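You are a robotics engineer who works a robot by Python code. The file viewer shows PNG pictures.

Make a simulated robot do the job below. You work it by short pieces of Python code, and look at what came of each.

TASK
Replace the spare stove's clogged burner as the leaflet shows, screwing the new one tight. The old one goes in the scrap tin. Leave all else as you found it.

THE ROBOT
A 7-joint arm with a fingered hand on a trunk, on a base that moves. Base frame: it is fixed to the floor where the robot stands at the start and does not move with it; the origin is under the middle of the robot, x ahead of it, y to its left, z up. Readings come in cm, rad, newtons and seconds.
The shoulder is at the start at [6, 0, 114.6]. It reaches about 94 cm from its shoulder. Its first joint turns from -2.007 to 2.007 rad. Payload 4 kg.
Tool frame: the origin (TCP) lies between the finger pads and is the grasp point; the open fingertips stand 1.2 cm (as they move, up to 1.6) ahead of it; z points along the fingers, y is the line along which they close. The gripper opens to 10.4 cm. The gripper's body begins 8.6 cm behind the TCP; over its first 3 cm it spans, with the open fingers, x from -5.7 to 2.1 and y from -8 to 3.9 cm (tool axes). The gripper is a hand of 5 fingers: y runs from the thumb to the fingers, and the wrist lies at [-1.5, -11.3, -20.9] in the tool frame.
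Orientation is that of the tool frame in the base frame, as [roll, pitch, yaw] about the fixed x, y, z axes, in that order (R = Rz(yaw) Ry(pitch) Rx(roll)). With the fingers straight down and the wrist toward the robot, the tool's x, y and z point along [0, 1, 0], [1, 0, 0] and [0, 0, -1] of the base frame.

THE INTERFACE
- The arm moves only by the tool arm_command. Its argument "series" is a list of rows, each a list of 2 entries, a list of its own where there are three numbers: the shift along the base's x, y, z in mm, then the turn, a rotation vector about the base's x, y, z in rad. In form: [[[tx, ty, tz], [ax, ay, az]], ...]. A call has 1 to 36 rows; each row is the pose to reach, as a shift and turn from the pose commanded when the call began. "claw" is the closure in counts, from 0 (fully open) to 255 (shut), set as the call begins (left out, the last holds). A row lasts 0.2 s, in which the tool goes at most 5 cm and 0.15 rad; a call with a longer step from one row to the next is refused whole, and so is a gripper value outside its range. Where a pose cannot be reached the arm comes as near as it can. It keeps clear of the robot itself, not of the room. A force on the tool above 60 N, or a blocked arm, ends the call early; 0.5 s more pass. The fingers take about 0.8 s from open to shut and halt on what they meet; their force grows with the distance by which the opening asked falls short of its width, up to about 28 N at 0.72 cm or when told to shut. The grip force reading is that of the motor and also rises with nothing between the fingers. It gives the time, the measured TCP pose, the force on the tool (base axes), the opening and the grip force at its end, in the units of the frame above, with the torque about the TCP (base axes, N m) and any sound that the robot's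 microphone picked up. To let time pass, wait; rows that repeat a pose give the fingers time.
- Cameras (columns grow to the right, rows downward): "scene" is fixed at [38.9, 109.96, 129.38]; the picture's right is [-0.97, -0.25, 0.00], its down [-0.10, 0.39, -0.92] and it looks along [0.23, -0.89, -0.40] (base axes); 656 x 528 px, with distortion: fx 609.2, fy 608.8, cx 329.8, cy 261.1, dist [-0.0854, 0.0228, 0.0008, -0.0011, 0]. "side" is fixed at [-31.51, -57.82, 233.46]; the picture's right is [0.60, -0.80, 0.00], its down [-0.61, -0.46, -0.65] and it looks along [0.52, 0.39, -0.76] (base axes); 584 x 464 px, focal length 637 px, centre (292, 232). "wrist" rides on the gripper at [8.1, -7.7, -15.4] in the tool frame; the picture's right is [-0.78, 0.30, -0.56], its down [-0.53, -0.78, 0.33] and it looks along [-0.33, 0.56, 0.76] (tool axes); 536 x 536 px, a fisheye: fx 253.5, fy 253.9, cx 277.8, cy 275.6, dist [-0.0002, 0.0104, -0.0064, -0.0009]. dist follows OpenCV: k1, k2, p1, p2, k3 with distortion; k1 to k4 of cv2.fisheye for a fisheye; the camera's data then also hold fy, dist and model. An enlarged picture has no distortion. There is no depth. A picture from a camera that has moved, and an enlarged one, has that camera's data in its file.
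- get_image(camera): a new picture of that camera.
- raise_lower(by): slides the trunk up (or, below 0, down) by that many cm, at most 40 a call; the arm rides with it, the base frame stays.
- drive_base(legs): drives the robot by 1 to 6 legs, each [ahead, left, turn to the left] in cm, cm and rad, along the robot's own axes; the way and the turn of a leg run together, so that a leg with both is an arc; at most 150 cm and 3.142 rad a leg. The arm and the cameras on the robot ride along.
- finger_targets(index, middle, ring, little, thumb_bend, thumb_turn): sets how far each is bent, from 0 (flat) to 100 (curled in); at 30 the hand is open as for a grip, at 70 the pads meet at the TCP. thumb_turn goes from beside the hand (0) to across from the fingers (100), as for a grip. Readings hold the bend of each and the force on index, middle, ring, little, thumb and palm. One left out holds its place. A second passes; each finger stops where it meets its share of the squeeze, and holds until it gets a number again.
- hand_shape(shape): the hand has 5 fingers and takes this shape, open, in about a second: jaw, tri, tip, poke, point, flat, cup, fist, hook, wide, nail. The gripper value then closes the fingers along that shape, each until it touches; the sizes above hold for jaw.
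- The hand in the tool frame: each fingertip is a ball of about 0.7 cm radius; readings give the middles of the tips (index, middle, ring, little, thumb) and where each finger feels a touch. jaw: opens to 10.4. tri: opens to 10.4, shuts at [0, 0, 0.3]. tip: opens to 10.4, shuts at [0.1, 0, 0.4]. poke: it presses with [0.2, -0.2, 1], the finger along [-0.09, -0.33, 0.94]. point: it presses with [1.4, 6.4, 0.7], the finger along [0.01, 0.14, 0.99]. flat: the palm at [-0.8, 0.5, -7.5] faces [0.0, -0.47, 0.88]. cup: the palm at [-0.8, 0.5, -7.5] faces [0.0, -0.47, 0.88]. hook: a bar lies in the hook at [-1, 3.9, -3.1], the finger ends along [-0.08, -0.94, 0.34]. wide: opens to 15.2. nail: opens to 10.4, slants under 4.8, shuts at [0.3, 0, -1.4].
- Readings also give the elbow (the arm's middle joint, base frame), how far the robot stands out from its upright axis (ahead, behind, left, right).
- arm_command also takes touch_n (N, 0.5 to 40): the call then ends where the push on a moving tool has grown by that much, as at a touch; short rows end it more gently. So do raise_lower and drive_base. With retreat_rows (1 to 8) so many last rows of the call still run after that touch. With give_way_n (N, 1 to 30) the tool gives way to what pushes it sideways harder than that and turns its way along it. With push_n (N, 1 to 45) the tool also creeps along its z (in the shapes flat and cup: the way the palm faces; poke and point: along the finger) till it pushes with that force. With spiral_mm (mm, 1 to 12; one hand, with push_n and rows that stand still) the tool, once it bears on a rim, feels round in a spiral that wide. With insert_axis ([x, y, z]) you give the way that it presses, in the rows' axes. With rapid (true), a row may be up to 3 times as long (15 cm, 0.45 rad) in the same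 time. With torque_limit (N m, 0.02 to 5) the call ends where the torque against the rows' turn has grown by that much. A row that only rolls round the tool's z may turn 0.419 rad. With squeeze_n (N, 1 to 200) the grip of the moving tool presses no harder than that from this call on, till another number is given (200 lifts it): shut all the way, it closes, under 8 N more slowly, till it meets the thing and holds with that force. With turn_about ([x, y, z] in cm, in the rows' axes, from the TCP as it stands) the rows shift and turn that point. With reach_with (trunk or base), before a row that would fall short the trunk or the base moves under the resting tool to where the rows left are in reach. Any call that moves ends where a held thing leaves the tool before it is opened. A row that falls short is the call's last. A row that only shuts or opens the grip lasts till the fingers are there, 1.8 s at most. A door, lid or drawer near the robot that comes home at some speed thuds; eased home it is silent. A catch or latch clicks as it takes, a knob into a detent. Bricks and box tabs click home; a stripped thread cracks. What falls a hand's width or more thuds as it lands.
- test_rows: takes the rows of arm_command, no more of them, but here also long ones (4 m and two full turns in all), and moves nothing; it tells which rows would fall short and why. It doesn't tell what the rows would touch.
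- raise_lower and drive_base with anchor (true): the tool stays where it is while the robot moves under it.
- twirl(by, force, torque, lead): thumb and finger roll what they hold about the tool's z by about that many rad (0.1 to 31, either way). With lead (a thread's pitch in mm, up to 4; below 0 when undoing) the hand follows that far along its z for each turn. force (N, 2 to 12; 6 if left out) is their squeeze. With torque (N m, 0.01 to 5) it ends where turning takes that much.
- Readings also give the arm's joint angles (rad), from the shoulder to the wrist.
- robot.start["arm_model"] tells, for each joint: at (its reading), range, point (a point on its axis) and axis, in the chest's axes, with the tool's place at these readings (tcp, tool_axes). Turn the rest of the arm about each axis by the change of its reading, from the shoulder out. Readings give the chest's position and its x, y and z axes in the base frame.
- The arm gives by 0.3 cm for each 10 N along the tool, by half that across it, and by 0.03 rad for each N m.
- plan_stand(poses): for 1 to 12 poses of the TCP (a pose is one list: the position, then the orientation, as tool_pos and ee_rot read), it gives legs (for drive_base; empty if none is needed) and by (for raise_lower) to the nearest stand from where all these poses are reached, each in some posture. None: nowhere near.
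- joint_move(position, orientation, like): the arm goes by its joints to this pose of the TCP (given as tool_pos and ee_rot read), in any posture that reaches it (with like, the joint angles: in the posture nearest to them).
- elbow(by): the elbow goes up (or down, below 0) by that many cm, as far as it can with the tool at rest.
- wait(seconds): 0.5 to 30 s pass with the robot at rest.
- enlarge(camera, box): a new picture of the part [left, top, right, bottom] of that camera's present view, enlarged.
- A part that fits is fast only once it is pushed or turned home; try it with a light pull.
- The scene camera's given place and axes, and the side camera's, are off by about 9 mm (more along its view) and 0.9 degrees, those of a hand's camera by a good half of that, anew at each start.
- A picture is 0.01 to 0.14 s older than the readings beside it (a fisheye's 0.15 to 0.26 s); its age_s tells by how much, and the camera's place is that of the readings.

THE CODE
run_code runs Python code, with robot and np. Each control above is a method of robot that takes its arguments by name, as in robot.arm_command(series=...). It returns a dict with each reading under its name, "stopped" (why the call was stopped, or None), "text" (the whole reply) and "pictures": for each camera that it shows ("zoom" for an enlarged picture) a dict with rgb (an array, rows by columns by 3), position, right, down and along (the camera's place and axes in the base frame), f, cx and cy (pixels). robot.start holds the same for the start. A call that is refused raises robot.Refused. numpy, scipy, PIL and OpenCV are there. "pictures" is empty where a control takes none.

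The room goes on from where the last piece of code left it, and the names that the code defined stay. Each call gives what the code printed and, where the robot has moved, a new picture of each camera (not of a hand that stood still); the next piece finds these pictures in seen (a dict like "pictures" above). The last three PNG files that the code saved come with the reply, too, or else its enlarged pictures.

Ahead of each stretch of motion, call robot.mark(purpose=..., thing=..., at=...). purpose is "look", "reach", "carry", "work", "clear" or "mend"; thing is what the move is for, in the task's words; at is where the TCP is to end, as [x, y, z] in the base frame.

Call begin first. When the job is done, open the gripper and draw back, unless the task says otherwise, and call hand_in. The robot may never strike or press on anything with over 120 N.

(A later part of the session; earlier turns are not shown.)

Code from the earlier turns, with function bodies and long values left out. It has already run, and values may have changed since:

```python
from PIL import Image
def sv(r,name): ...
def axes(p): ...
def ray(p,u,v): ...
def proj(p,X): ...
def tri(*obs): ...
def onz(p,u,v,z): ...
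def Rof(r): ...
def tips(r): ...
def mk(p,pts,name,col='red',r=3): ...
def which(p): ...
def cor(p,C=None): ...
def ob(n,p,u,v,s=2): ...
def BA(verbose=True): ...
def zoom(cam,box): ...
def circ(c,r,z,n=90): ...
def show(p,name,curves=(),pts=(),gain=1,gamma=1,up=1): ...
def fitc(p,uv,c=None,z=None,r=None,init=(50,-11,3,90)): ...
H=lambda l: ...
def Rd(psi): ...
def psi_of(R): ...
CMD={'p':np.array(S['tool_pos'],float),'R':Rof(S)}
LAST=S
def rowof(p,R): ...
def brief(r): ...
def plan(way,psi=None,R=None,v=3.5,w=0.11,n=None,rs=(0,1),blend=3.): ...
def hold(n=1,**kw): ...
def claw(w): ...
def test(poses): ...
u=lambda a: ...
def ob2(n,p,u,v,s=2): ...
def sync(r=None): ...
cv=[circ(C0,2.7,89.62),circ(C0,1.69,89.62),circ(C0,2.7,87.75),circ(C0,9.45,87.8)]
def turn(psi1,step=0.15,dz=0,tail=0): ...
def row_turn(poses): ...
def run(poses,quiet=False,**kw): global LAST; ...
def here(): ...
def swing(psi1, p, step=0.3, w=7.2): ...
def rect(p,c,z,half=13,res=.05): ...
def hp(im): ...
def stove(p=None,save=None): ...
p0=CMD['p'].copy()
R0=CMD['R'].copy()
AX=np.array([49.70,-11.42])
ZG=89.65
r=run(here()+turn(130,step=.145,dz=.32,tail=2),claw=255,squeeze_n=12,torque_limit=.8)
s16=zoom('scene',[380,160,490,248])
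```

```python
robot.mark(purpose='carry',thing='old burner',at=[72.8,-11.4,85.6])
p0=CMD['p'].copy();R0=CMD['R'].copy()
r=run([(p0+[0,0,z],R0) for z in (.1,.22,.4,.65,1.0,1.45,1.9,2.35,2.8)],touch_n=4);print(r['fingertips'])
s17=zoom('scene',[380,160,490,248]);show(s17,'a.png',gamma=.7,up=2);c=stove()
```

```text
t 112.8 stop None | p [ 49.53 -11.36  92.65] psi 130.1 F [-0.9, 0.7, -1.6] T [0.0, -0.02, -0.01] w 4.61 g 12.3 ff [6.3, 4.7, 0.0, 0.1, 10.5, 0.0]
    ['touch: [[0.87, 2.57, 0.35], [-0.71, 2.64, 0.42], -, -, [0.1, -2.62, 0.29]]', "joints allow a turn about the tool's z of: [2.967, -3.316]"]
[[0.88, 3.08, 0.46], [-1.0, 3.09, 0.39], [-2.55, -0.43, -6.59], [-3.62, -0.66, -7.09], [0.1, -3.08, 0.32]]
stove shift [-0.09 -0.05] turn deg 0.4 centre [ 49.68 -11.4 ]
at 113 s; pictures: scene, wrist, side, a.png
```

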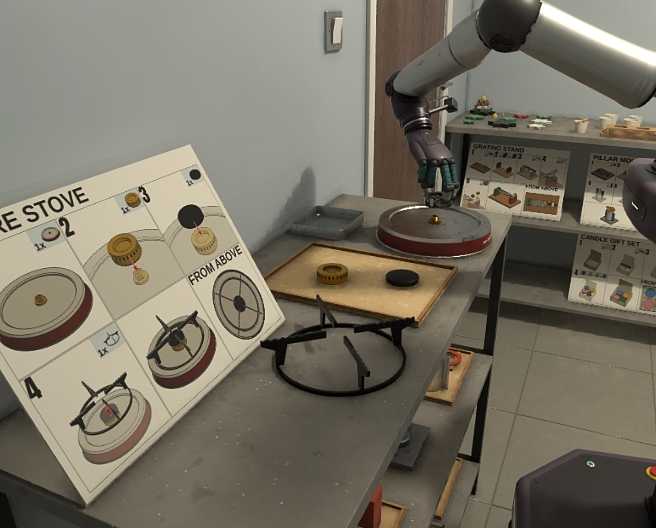

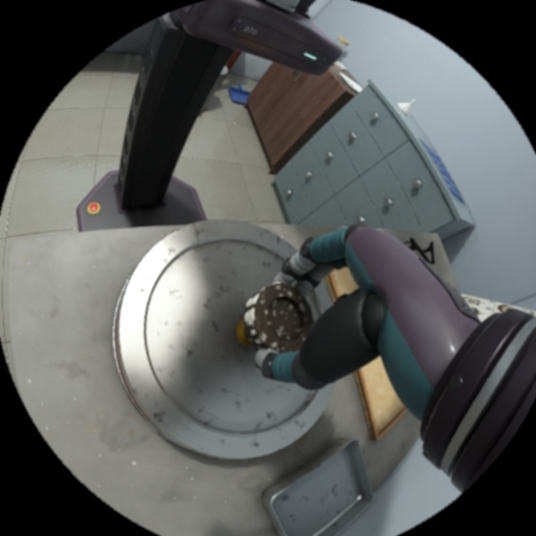

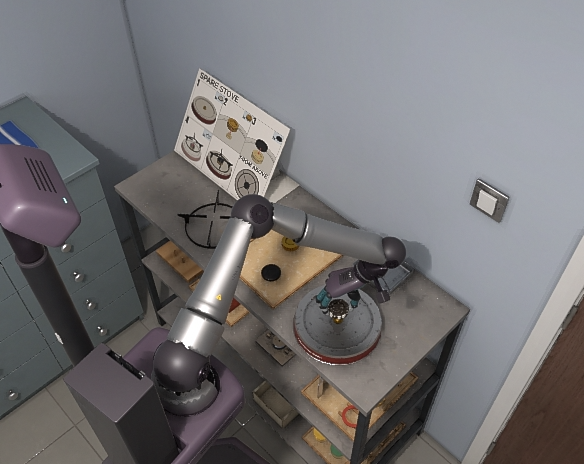

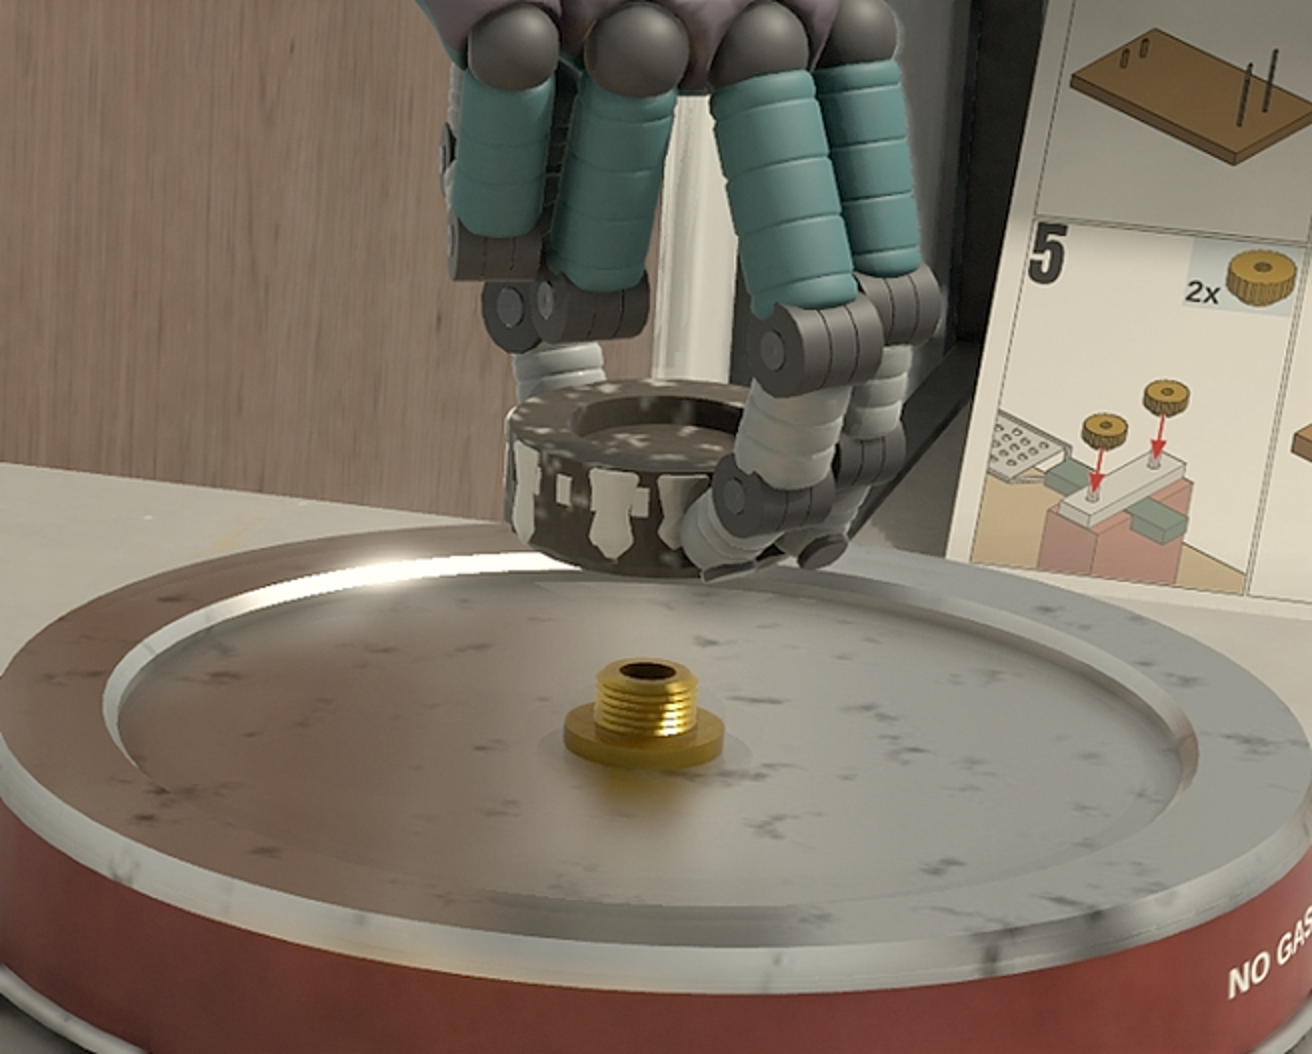

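```python
w17=zoom('wrist',[220,260,340,380]);r17=LAST
TN=np.array([72.6,-11.4,0])
ps=plan([TN+[0,0,93.5],TN+[0,0,86.6]],psi=50,w=.13,rs=(0,.75),blend=4);test(ps)
r=run(ps);print(r['joint angles'],r['elbow'])
r=run([(TN+[0,0,86.6-0.25*k],CMD['R']) for k in range(1,8)],touch_n=3.0);print(r['fingertips'],CMD['p'])
s18=zoom('scene',[275,160,385,248]);show(s18,'a.png',gamma=.7,up=2)
```

```text
every row is in reach
fingertips at the last pose, as now bent (base frame): [[73.8, -8.4, 86.2], [75.2, -9.5, 86.2], [74.1, -13.3, 93.2], [74.9, -14.2, 93.7], [70.5, -13.7, 86.3]]
t 117.6 stop None | p [ 72.62 -11.46  86.68] psi 49.9 F [0.8, 0.2, -2.0] T [-0.02, 0.01, 0.0] w 4.61 g 12.2 ff [6.1, 5.0, 0.0, 0.0, 10.7, 0.1]
    ['touch: [[0.79, 2.6, 0.4], [-0.64, 2.72, 0.4], -, -, [-0.05, -2.61, 0.32]]', "joints allow a turn about the tool's z of: [1.396, -0.349]"]
[0.024, 1.412, -0.876, 0.822, -1.504, -1.269, 1.365] [40.37, -1.01, 120.09]
t 119.2 stop stopped in row 6: the force on the tool changed by as much as was asked; the commanded pose now lies on the row's line, as far along as the tool got | p [ 72.67 -11.35  85.86] psi 49.9 F [0.4, -1.0, -1.6] T [0.01, -0.03, 0.01] w 4.62 g 11.7 ff [6.0, 5.0, 0.1, 0.1, 10.9, 0.1]
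    ['touch: [[0.76, 2.65, 0.37], [-0.63, 2.7, 0.4], -, -, [-0.03, -2.61, 0.22]]', "joints allow a turn about the tool's z of: [1.396, -0.349]", "stopped in row 6: the force on the tool changed by as much as was asked; the commanded pose now lies on the row's line, as far along as the tool got"]
[[0.88, 3.08, 0.46], [-1.0, 3.09, 0.39], [-2.55, -0.43, -6.59], [-3.62, -0.66, -7.09], [-0.02, -3.13, 0.29]] [ 72.67 -11.35  85.86]
at 119 s; pictures: scene, wrist, side, a.png
```

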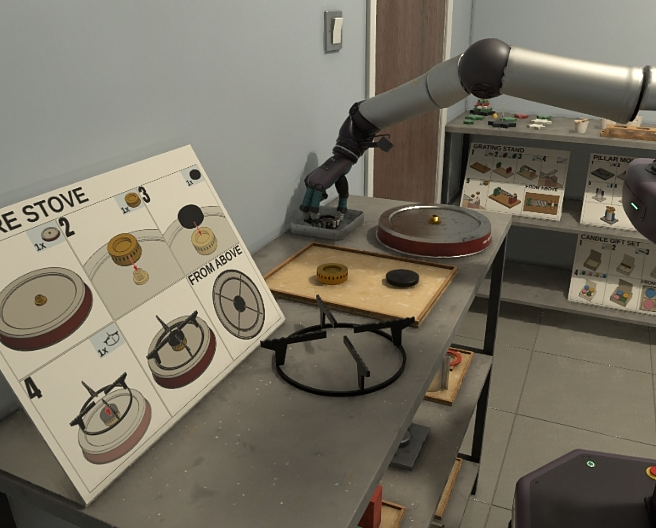

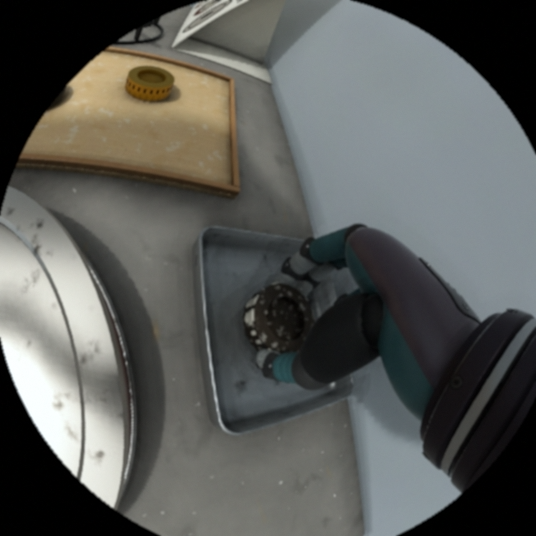

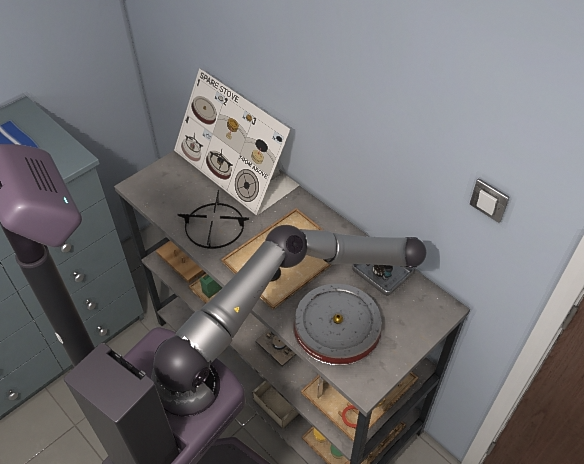

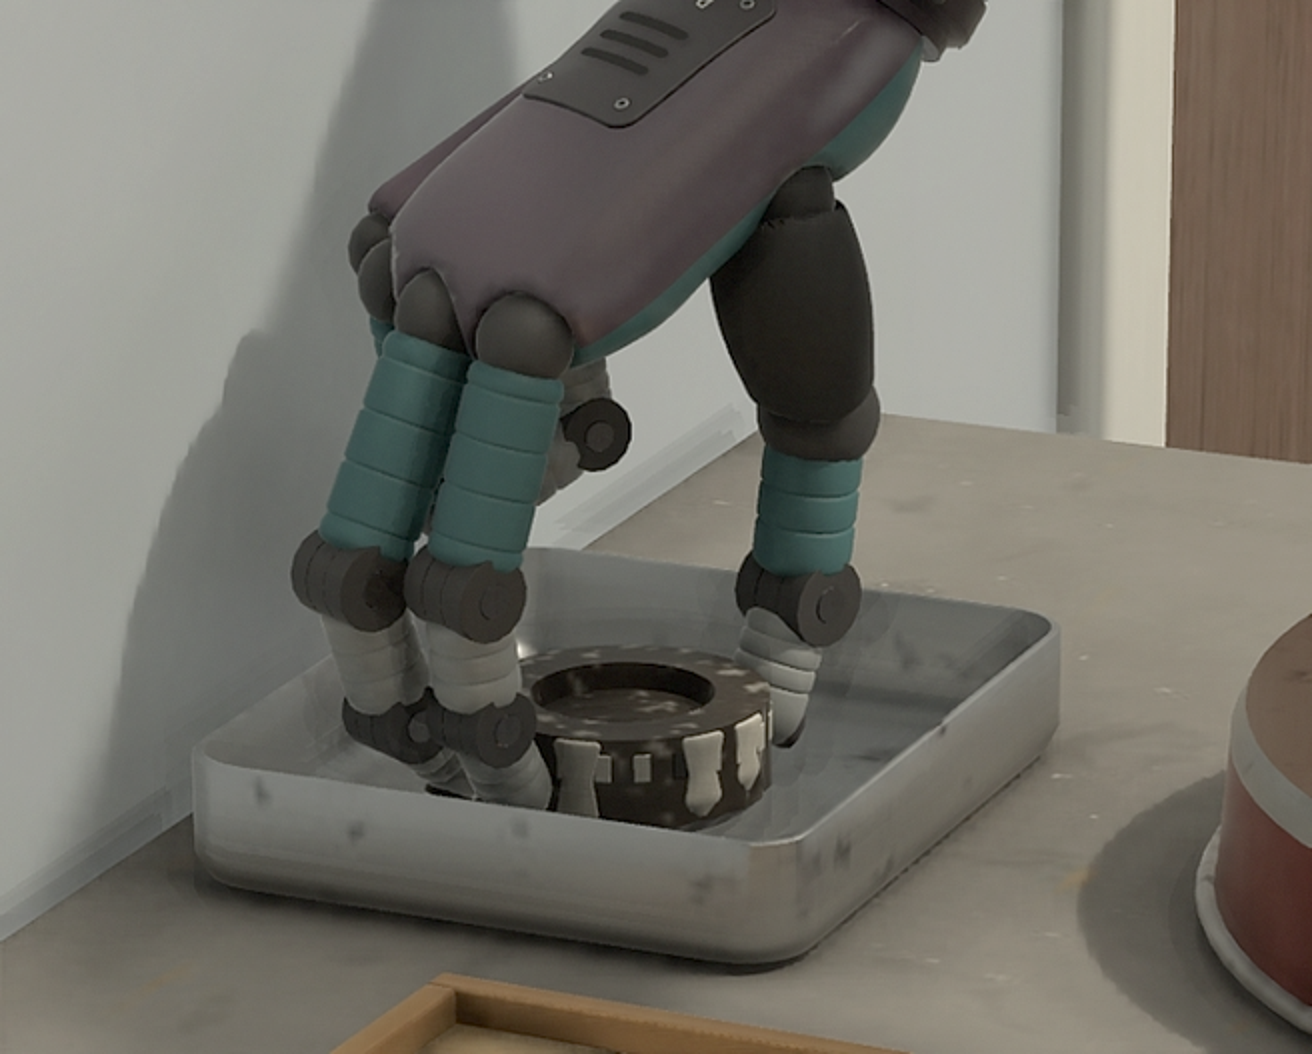

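```python
st_s=zoom('scene',[400,185,470,241]);st_d=zoom('side',[305,292,372,345])
CMD['p']=np.array([72.63,-11.4,85.82]);CMD['R']=Rd(50)
robot.mark(purpose='clear',thing='old burner',at=[72.6,-11.4,91])
r=hold(1,claw=claw(7.2))
NB=np.array([64.54,15.68,0])
robot.mark(purpose='reach',thing='new burner',at=[64.54,15.68,86.05])
r=run(plan([TN+[-.3,0,92.5],NB+[0,0,92.5],NB+[0,0,89]],psi=60,rs=(.2,1),blend=3.5))
w19=zoom('wrist',[170,220,370,420]);s19=zoom('scene',[280,210,390,298])
cn=[circ(NB,2.7,86.43),circ(NB,1.69,86.43),circ(NB,2.7,84.55)]
show(w19,'a.png',cn,pts=tips(r),gamma=.7,up=2);show(s19,'b.png',cn,pts=tips(r),gamma=.7,up=2)
C1=c.copy();cs=[circ(C1,.45,88.65,30),circ(C1,.9,88.35,30),circ(C1,1.4,87.45,40)]
show(st_s,'c.png',cs,gamma=.7,up=2)
```

```text
t 120.7 stop None | p [ 72.46 -11.3   85.76] psi 49.9 F [0.3, 0.4, -0.6] T [0.01, -0.01, 0.03] w 7.27 g 0.0 ff [0.0, 0.1, 0.0, 0.0, 0.0, 0.0]
    ['mean force: [-0.15, -0.07, -0.16]', "joints allow a turn about the tool's z of: [1.396, -0.349]"]
t 124.7 stop None | p [64.36 15.56 88.92] psi 60.1 F [-0.1, -0.2, 0.2] T [-0.01, -0.03, 0.0] w 7.27 g 0.0 ff [0.0, 0.1, 0.0, 0.0, 0.0, 0.0]
    ["joints allow a turn about the tool's z of: [1.047, -1.571]"]
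at 125 s; pictures: scene, wrist, side, a.png, b.png, c.png
```

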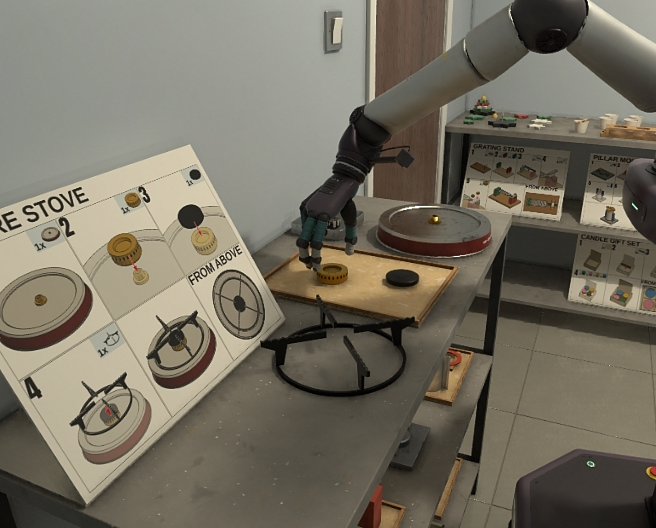

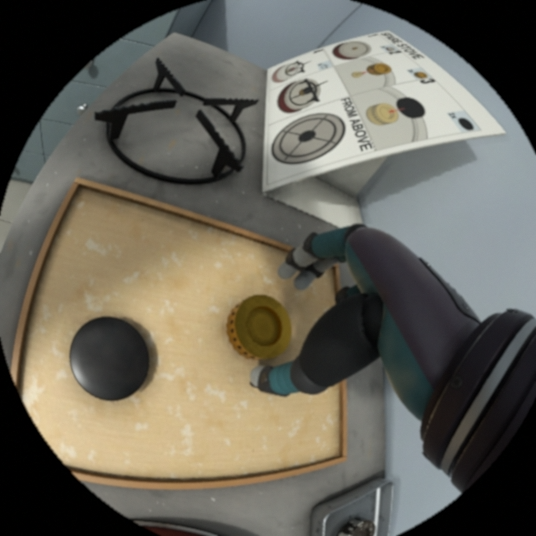

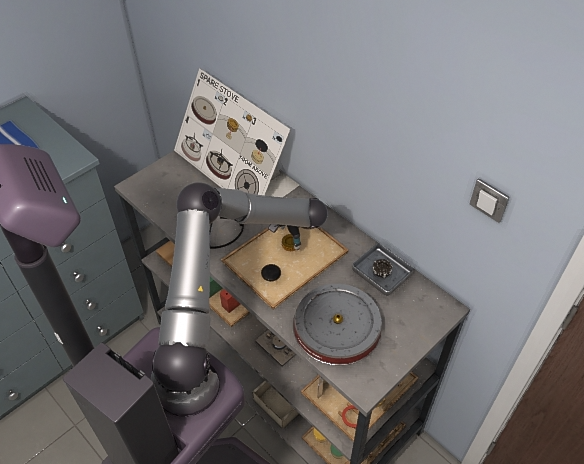

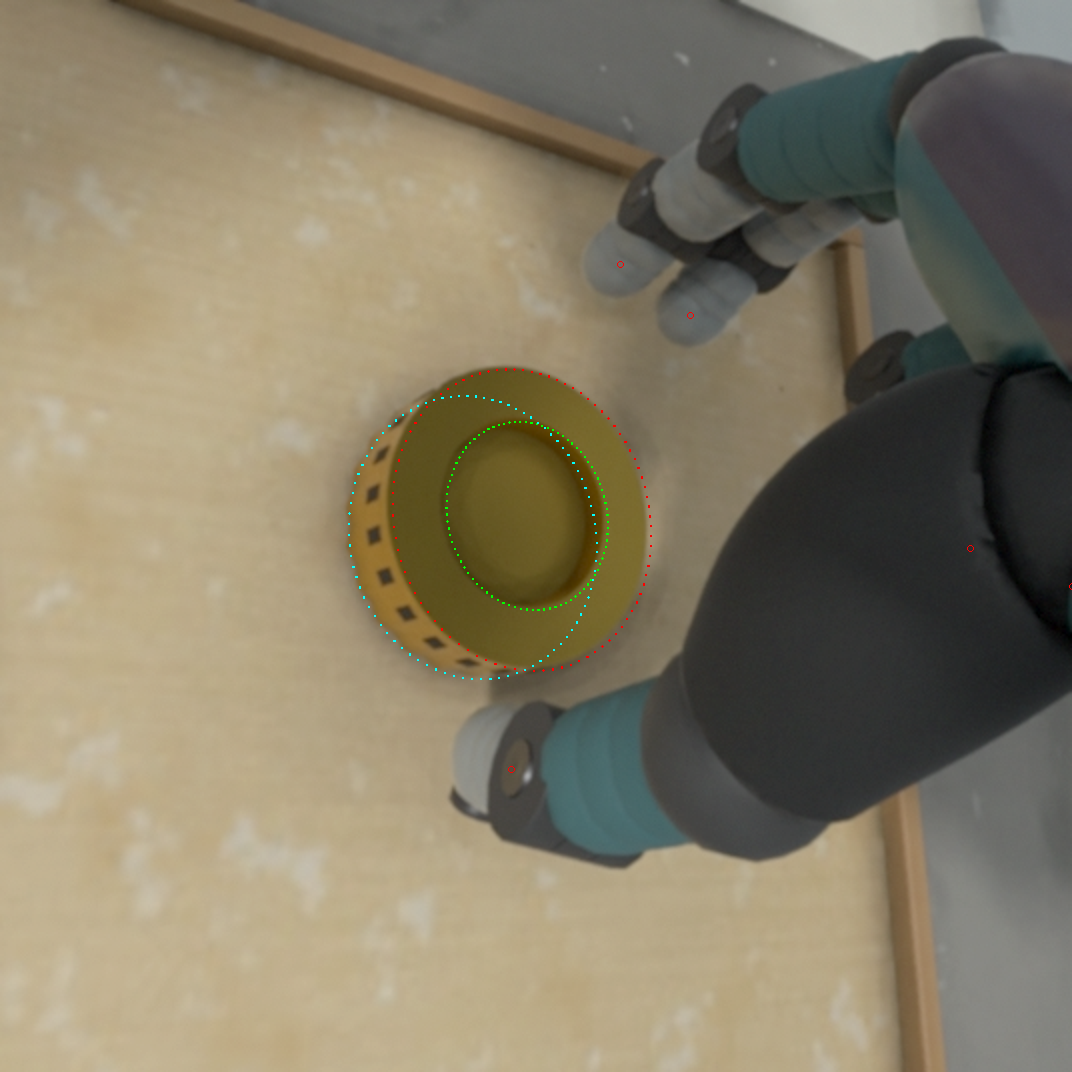

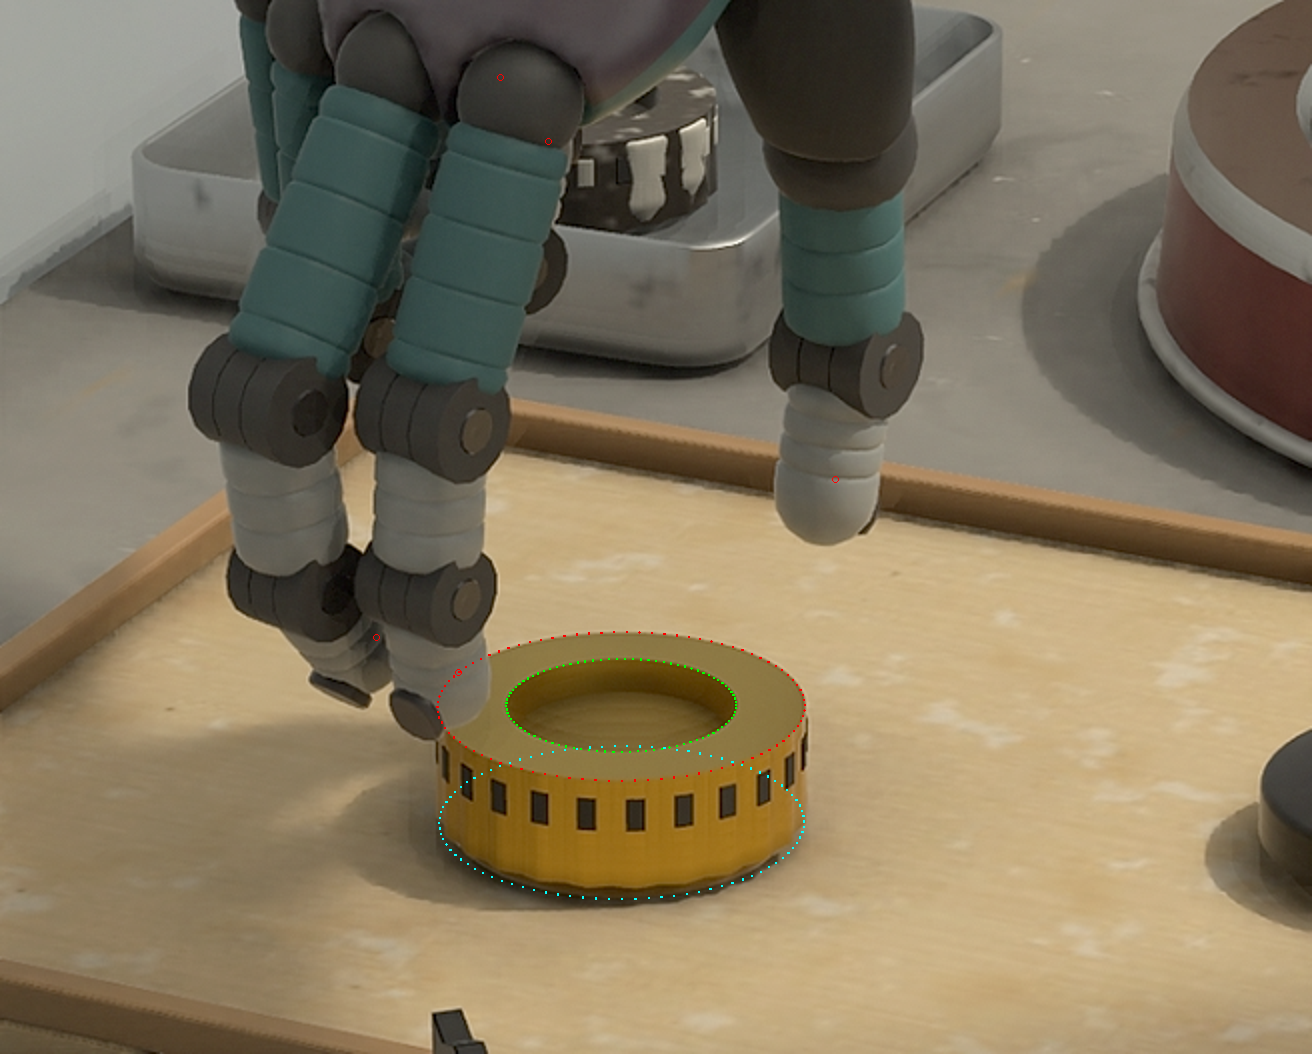

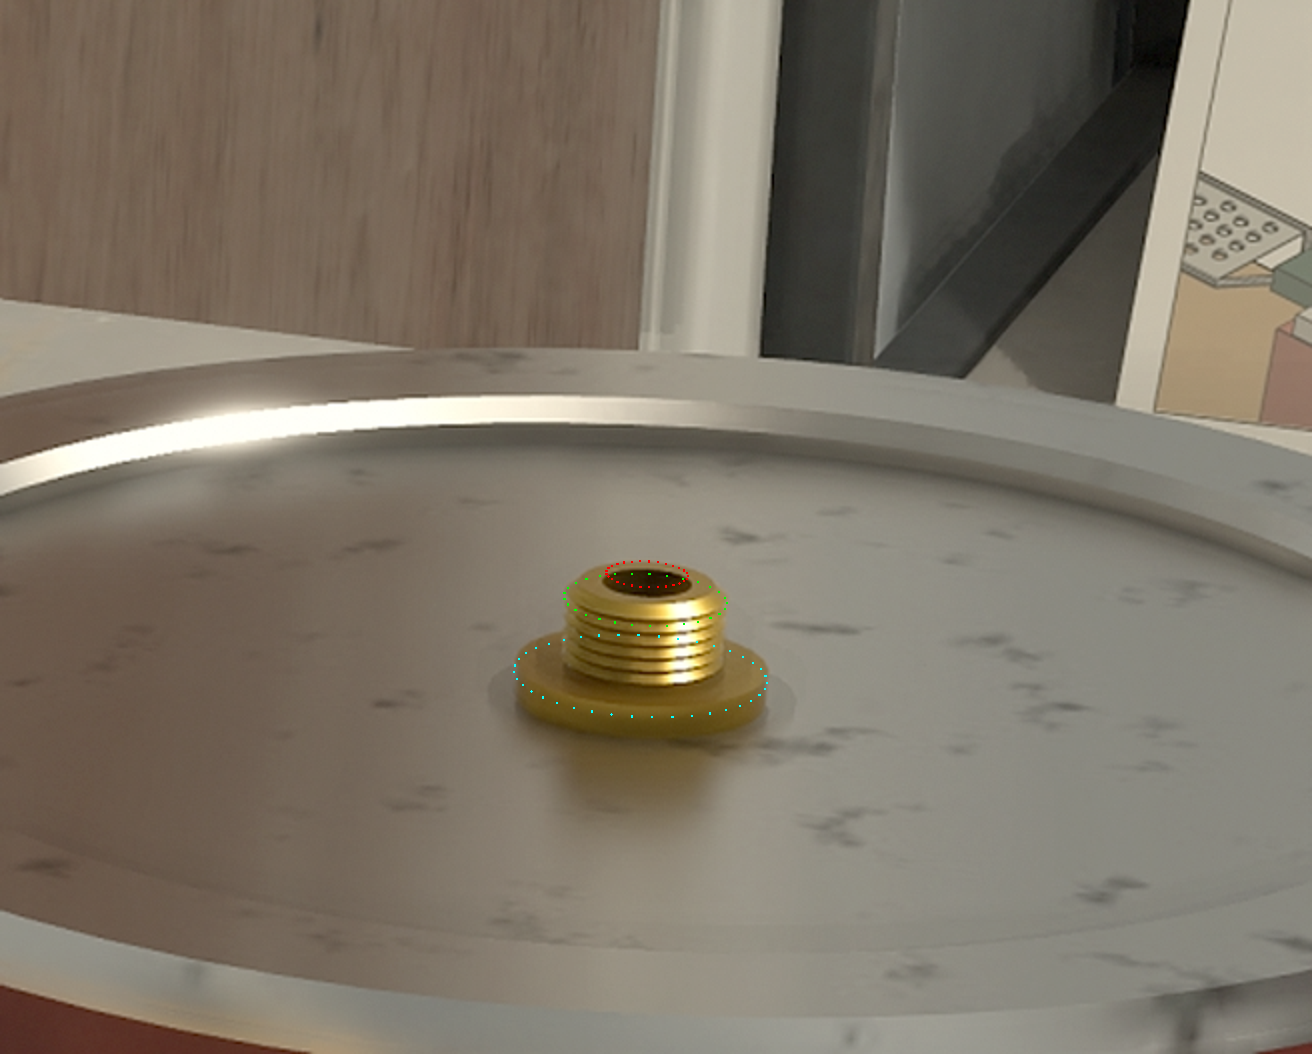

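```python
CMD['p']=CMD['p']+[-0.08,-0.05,-0.04]
r=run(plan([NB+[0,0,86.0]],n=4))
r=hold(1,claw=255,squeeze_n=12);print(r['fingertips'])
if min(r['finger forces'][0],r['finger forces'][1])>3:
    robot.mark(purpose='carry',thing='new burner',at=[49.68,-11.4,89.7])
    ps=plan([NB+[0,0,93.5],np.r_[C1,93.5],np.r_[C1,90.9]],psi=130,rs=(.15,.9),w=.13,blend=3.5)
    r=run(ps);print(r['fingertips'],r['joint angles'],r['ee_rot'])
w20=zoom('wrist',[220,260,340,380]);s20=zoom('scene',[400,178,470,234]);d20=zoom('side',[305,285,372,338])
cn=[circ(C1,2.7,91.35),circ(C1,1.69,91.35),circ(C1,2.7,89.5)]
show(s20,'a.png',cn,gamma=.7,up=2);show(d20,'b.png',cn,gamma=.7,up=2)
Image.fromarray(np.hstack([w17['rgb'],w20['rgb']])).save('c.png')
```

```text
t 125.9 stop None | p [64.48 15.78 86.  ] psi 60.1 F [-0.9, -0.3, 0.1] T [-0.01, 0.03, 0.02] w 7.27 g 0.0 ff [0.0, 0.1, 0.0, 0.0, 0.0, 0.0]
    ["joints allow a turn about the tool's z of: [1.047, -1.571]"]
t 127.9 stop None | p [64.48 15.75 86.  ] psi 60.1 F [-0.3, -0.6, 0.3] T [-0.04, 0.02, -0.01] w 4.41 g 12.0 ff [5.2, 6.0, 0.0, 0.0, 11.7, 0.1]
    ['mean force: [-0.07, -0.11, -0.03]', 'touch: [[0.88, 2.36, 0.4], [-0.73, 2.32, 0.38], -, -, [0.0, -2.81, 0.35]]', "joints allow a turn about the tool's z of: [1.047, -1.571]"]
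[[0.88, 2.74, 0.42], [-0.88, 2.86, 0.39], [-2.48, -0.69, -6.13], [-3.59, -0.85, -6.73], [-0.02, -3.37, 0.3]]
t 132.8 stop None | p [ 49.54 -11.28  91.06] psi 129.7 F [-0.8, 0.5, -2.8] T [-0.01, 0.0, -0.02] w 4.36 g 12.0 ff [5.4, 5.9, 0.1, 0.0, 11.3, 0.0]
    ['touch: [[0.8, 2.4, 0.4], [-0.68, 2.27, 0.37], -, -, [0.06, -2.82, 0.35]]', "joints allow a turn about the tool's z of: [6.283, -3.316]"]
[[0.88, 2.74, 0.42], [-0.88, 2.86, 0.39], [-2.46, -0.52, -6.57], [-3.65, -0.64, -7.0], [-0.02, -3.37, 0.3]] [-0.15, 1.18, -0.911, 1.316, -2.183, -1.754, -0.003] [3.133, -0.001, -2.448]
at 133 s; pictures: scene, wrist, side, a.png, b.png, c.png
```

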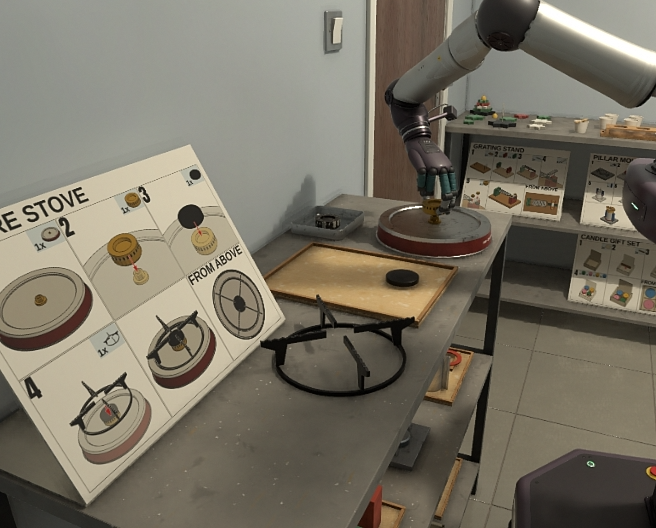

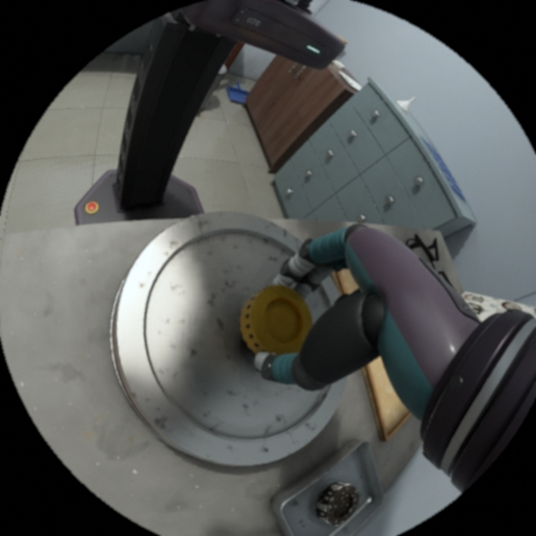

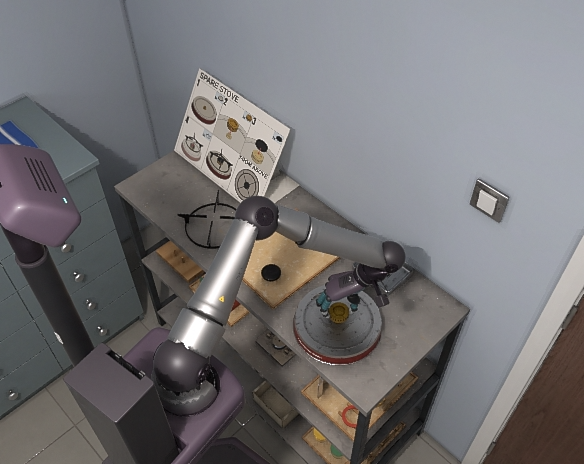

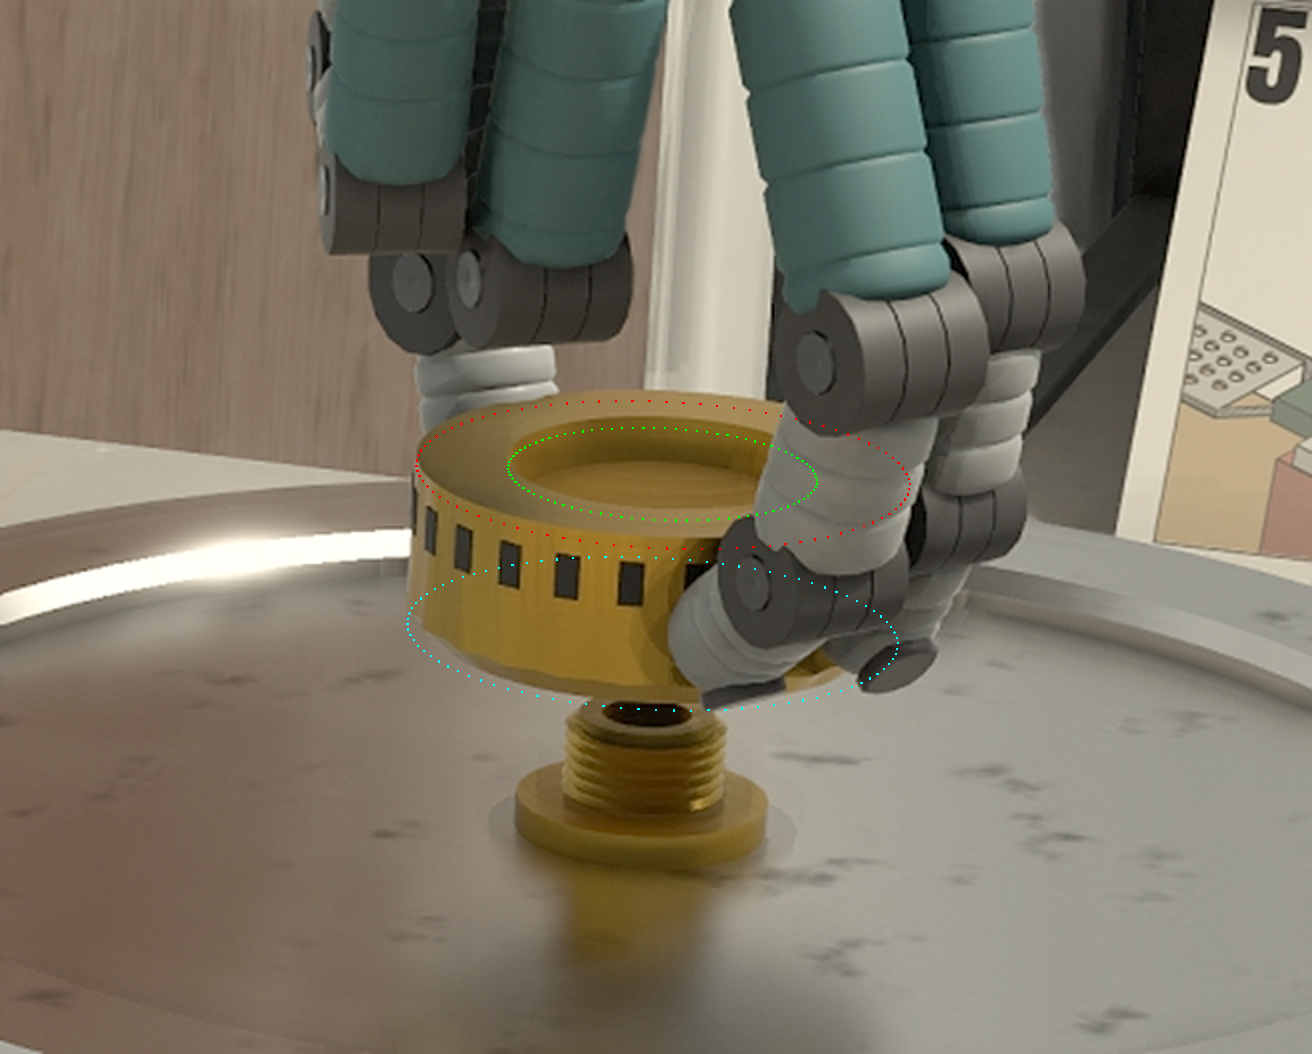

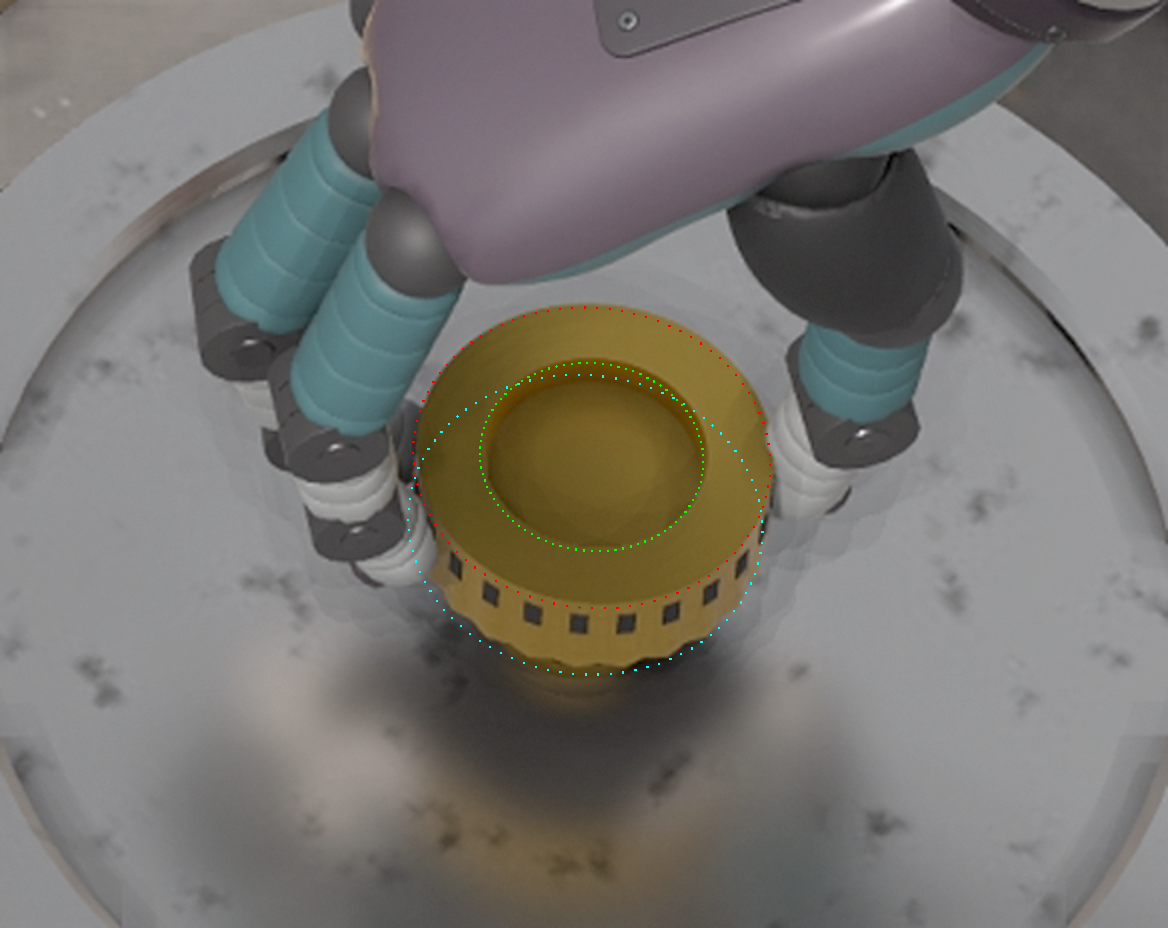

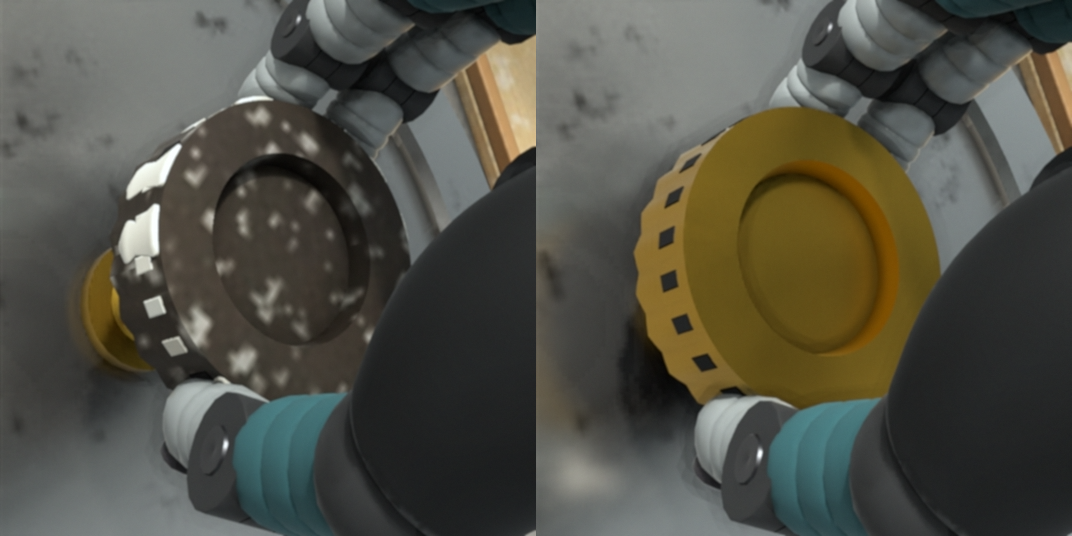

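```python
p0=CMD['p'].copy();R0=CMD['R'].copy()
r=run([(p0-[0,0,z],R0) for z in (.25,.5,.7,.9,1.05,1.2,1.32,1.44,1.56,1.68,1.8)],touch_n=4);print(r['fingertips'])
s21=zoom('scene',[400,178,470,234]);d21=zoom('side',[305,285,372,338])
cn=[circ(C1,2.7,90.12),circ(C1,1.69,90.12)]
show(s21,'a.png',cn,gamma=.7,up=2);show(d21,'b.png',cn,gamma=.7);c=stove()
```

```text
t 134.9 stop stopped in row 8: the force on the tool changed by as much as was asked; the commanded pose now lies on the row's line, as far along as the tool got | p [ 49.64 -11.39  89.72] psi 129.7 F [-0.4, 1.7, -1.7] T [0.01, 0.01, -0.01] w 4.33 g 12.1 ff [5.8, 6.6, 0.0, 0.0, 10.6, 0.0]
    ['touch: [[0.83, 2.45, 0.37], [-0.74, 2.41, 0.39], -, -, [0.04, -2.71, 0.28]]', "joints allow a turn about the tool's z of: [6.109, -3.316]", "stopped in row 8: the force on the tool changed by as much as was asked; the commanded pose now lies on the row's line, as far along as the tool got"]
[[0.88, 2.92, 0.34], [-0.88, 2.86, 0.39], [-2.46, -0.52, -6.57], [-3.65, -0.64, -7.0], [-0.02, -3.37, 0.3]]
stove shift [-0.08 -0.06] turn deg 0.4 centre [ 49.69 -11.41]
at 135 s; pictures: scene, wrist, side, a.png, b.png
```

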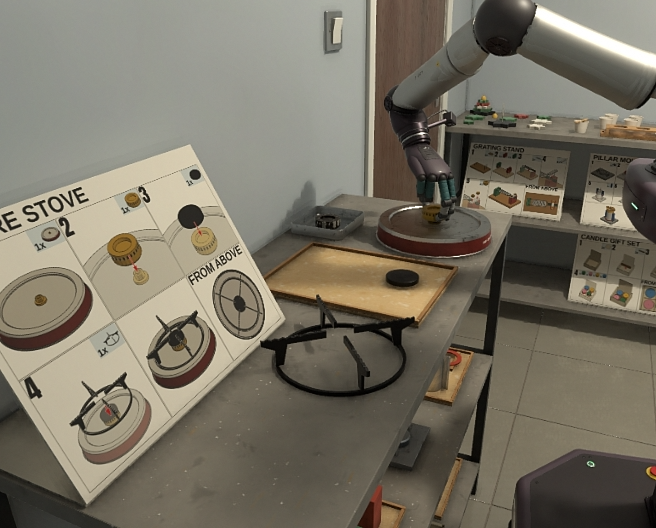

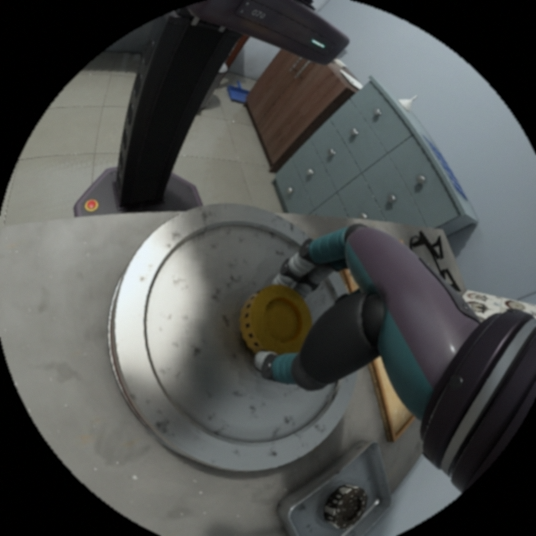

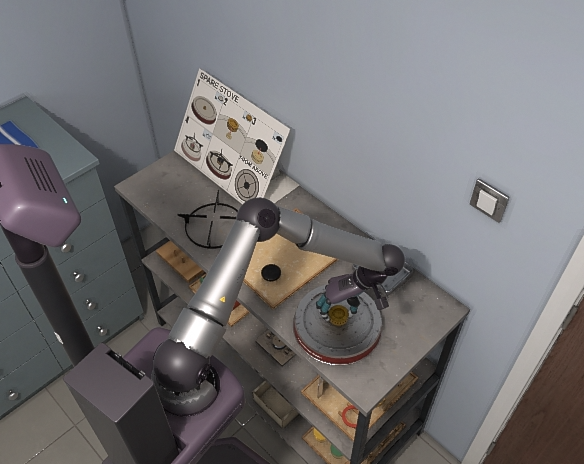

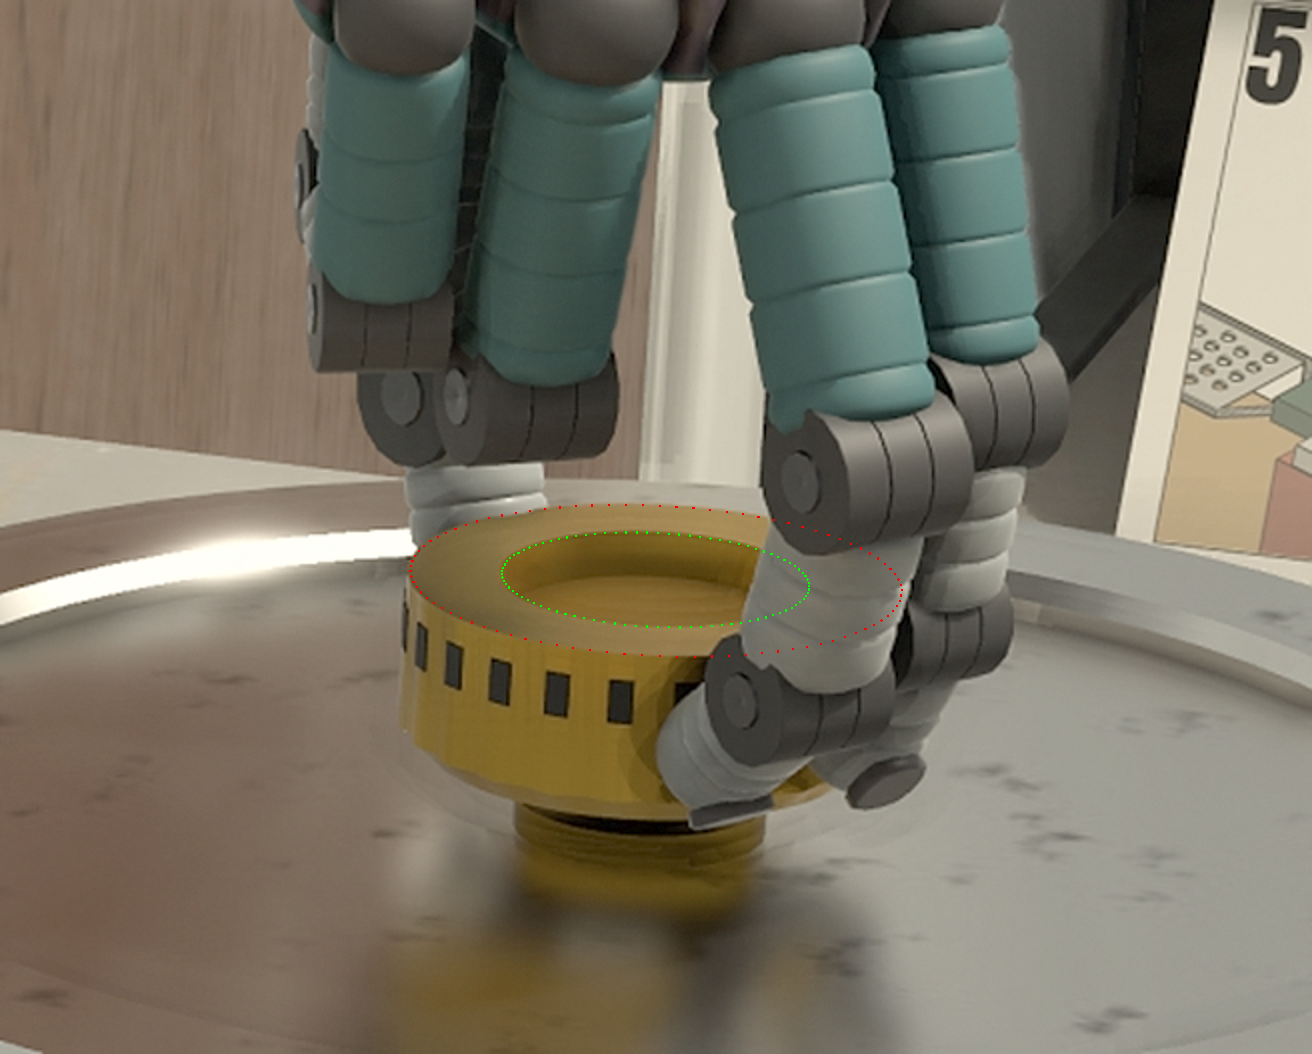

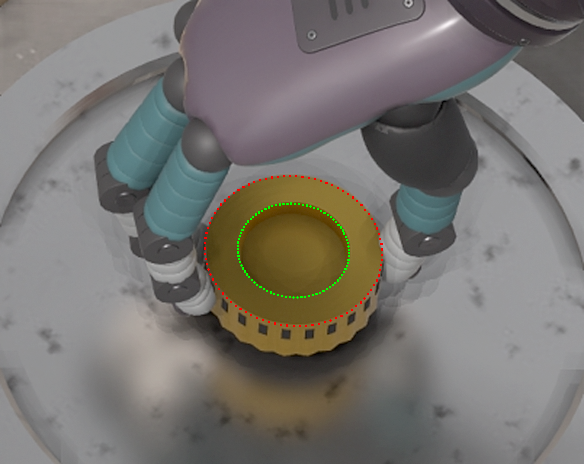

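```python
robot.mark(purpose='work',thing='new burner',at=[49.68,-11.4,89.15])
CMD['p']=np.r_[C1,89.6];CMD['R']=Rd(130)
ax=CMD['p']-0.15*Rd(130)[:,1]
ps=turn(-90,step=.145,dz=-.10,tail=2)
ps=[(np.r_[(ax+0.15*R[:,1])[:2],p[2]-.13],R) for p,R in ps]
r=run([(CMD['p']-[0,0,.13],CMD['R'])]+ps,torque_limit=.4);print(r['fingertips'])
s22=zoom('scene',[400,178,470,234]);d22=zoom('side',[305,285,372,338])
show(s22,'a.png',cn,gamma=.7,up=2);show(d22,'b.png',cn,gamma=.7);c=stove()
```

```text
t 141.3 stop None | p [ 49.55 -11.59  89.58] psi -90.0 F [-2.1, -0.5, -1.4] T [0.0, 0.0, 0.04] w 4.32 g 12.3 ff [5.6, 6.7, 0.1, 0.0, 11.4, 0.1]
    ['mean force: [-2.8, -0.93, -1.3]', 'touch: [[0.81, 2.38, 0.45], [-0.72, 2.29, 0.4], -, -, [0.04, -2.78, 0.31]]', "joints allow a turn about the tool's z of: [2.269, -6.283]"]
[[0.79, 2.77, 0.35], [-0.91, 2.72, 0.42], [-2.47, -0.44, -6.51], [-3.65, -0.64, -7.0], [-0.02, -3.37, 0.3]]
stove shift [-0.07 -0.06] turn deg 0.4 centre [ 49.7  -11.41]
at 141 s; pictures: scene, wrist, side, a.png, b.png
```

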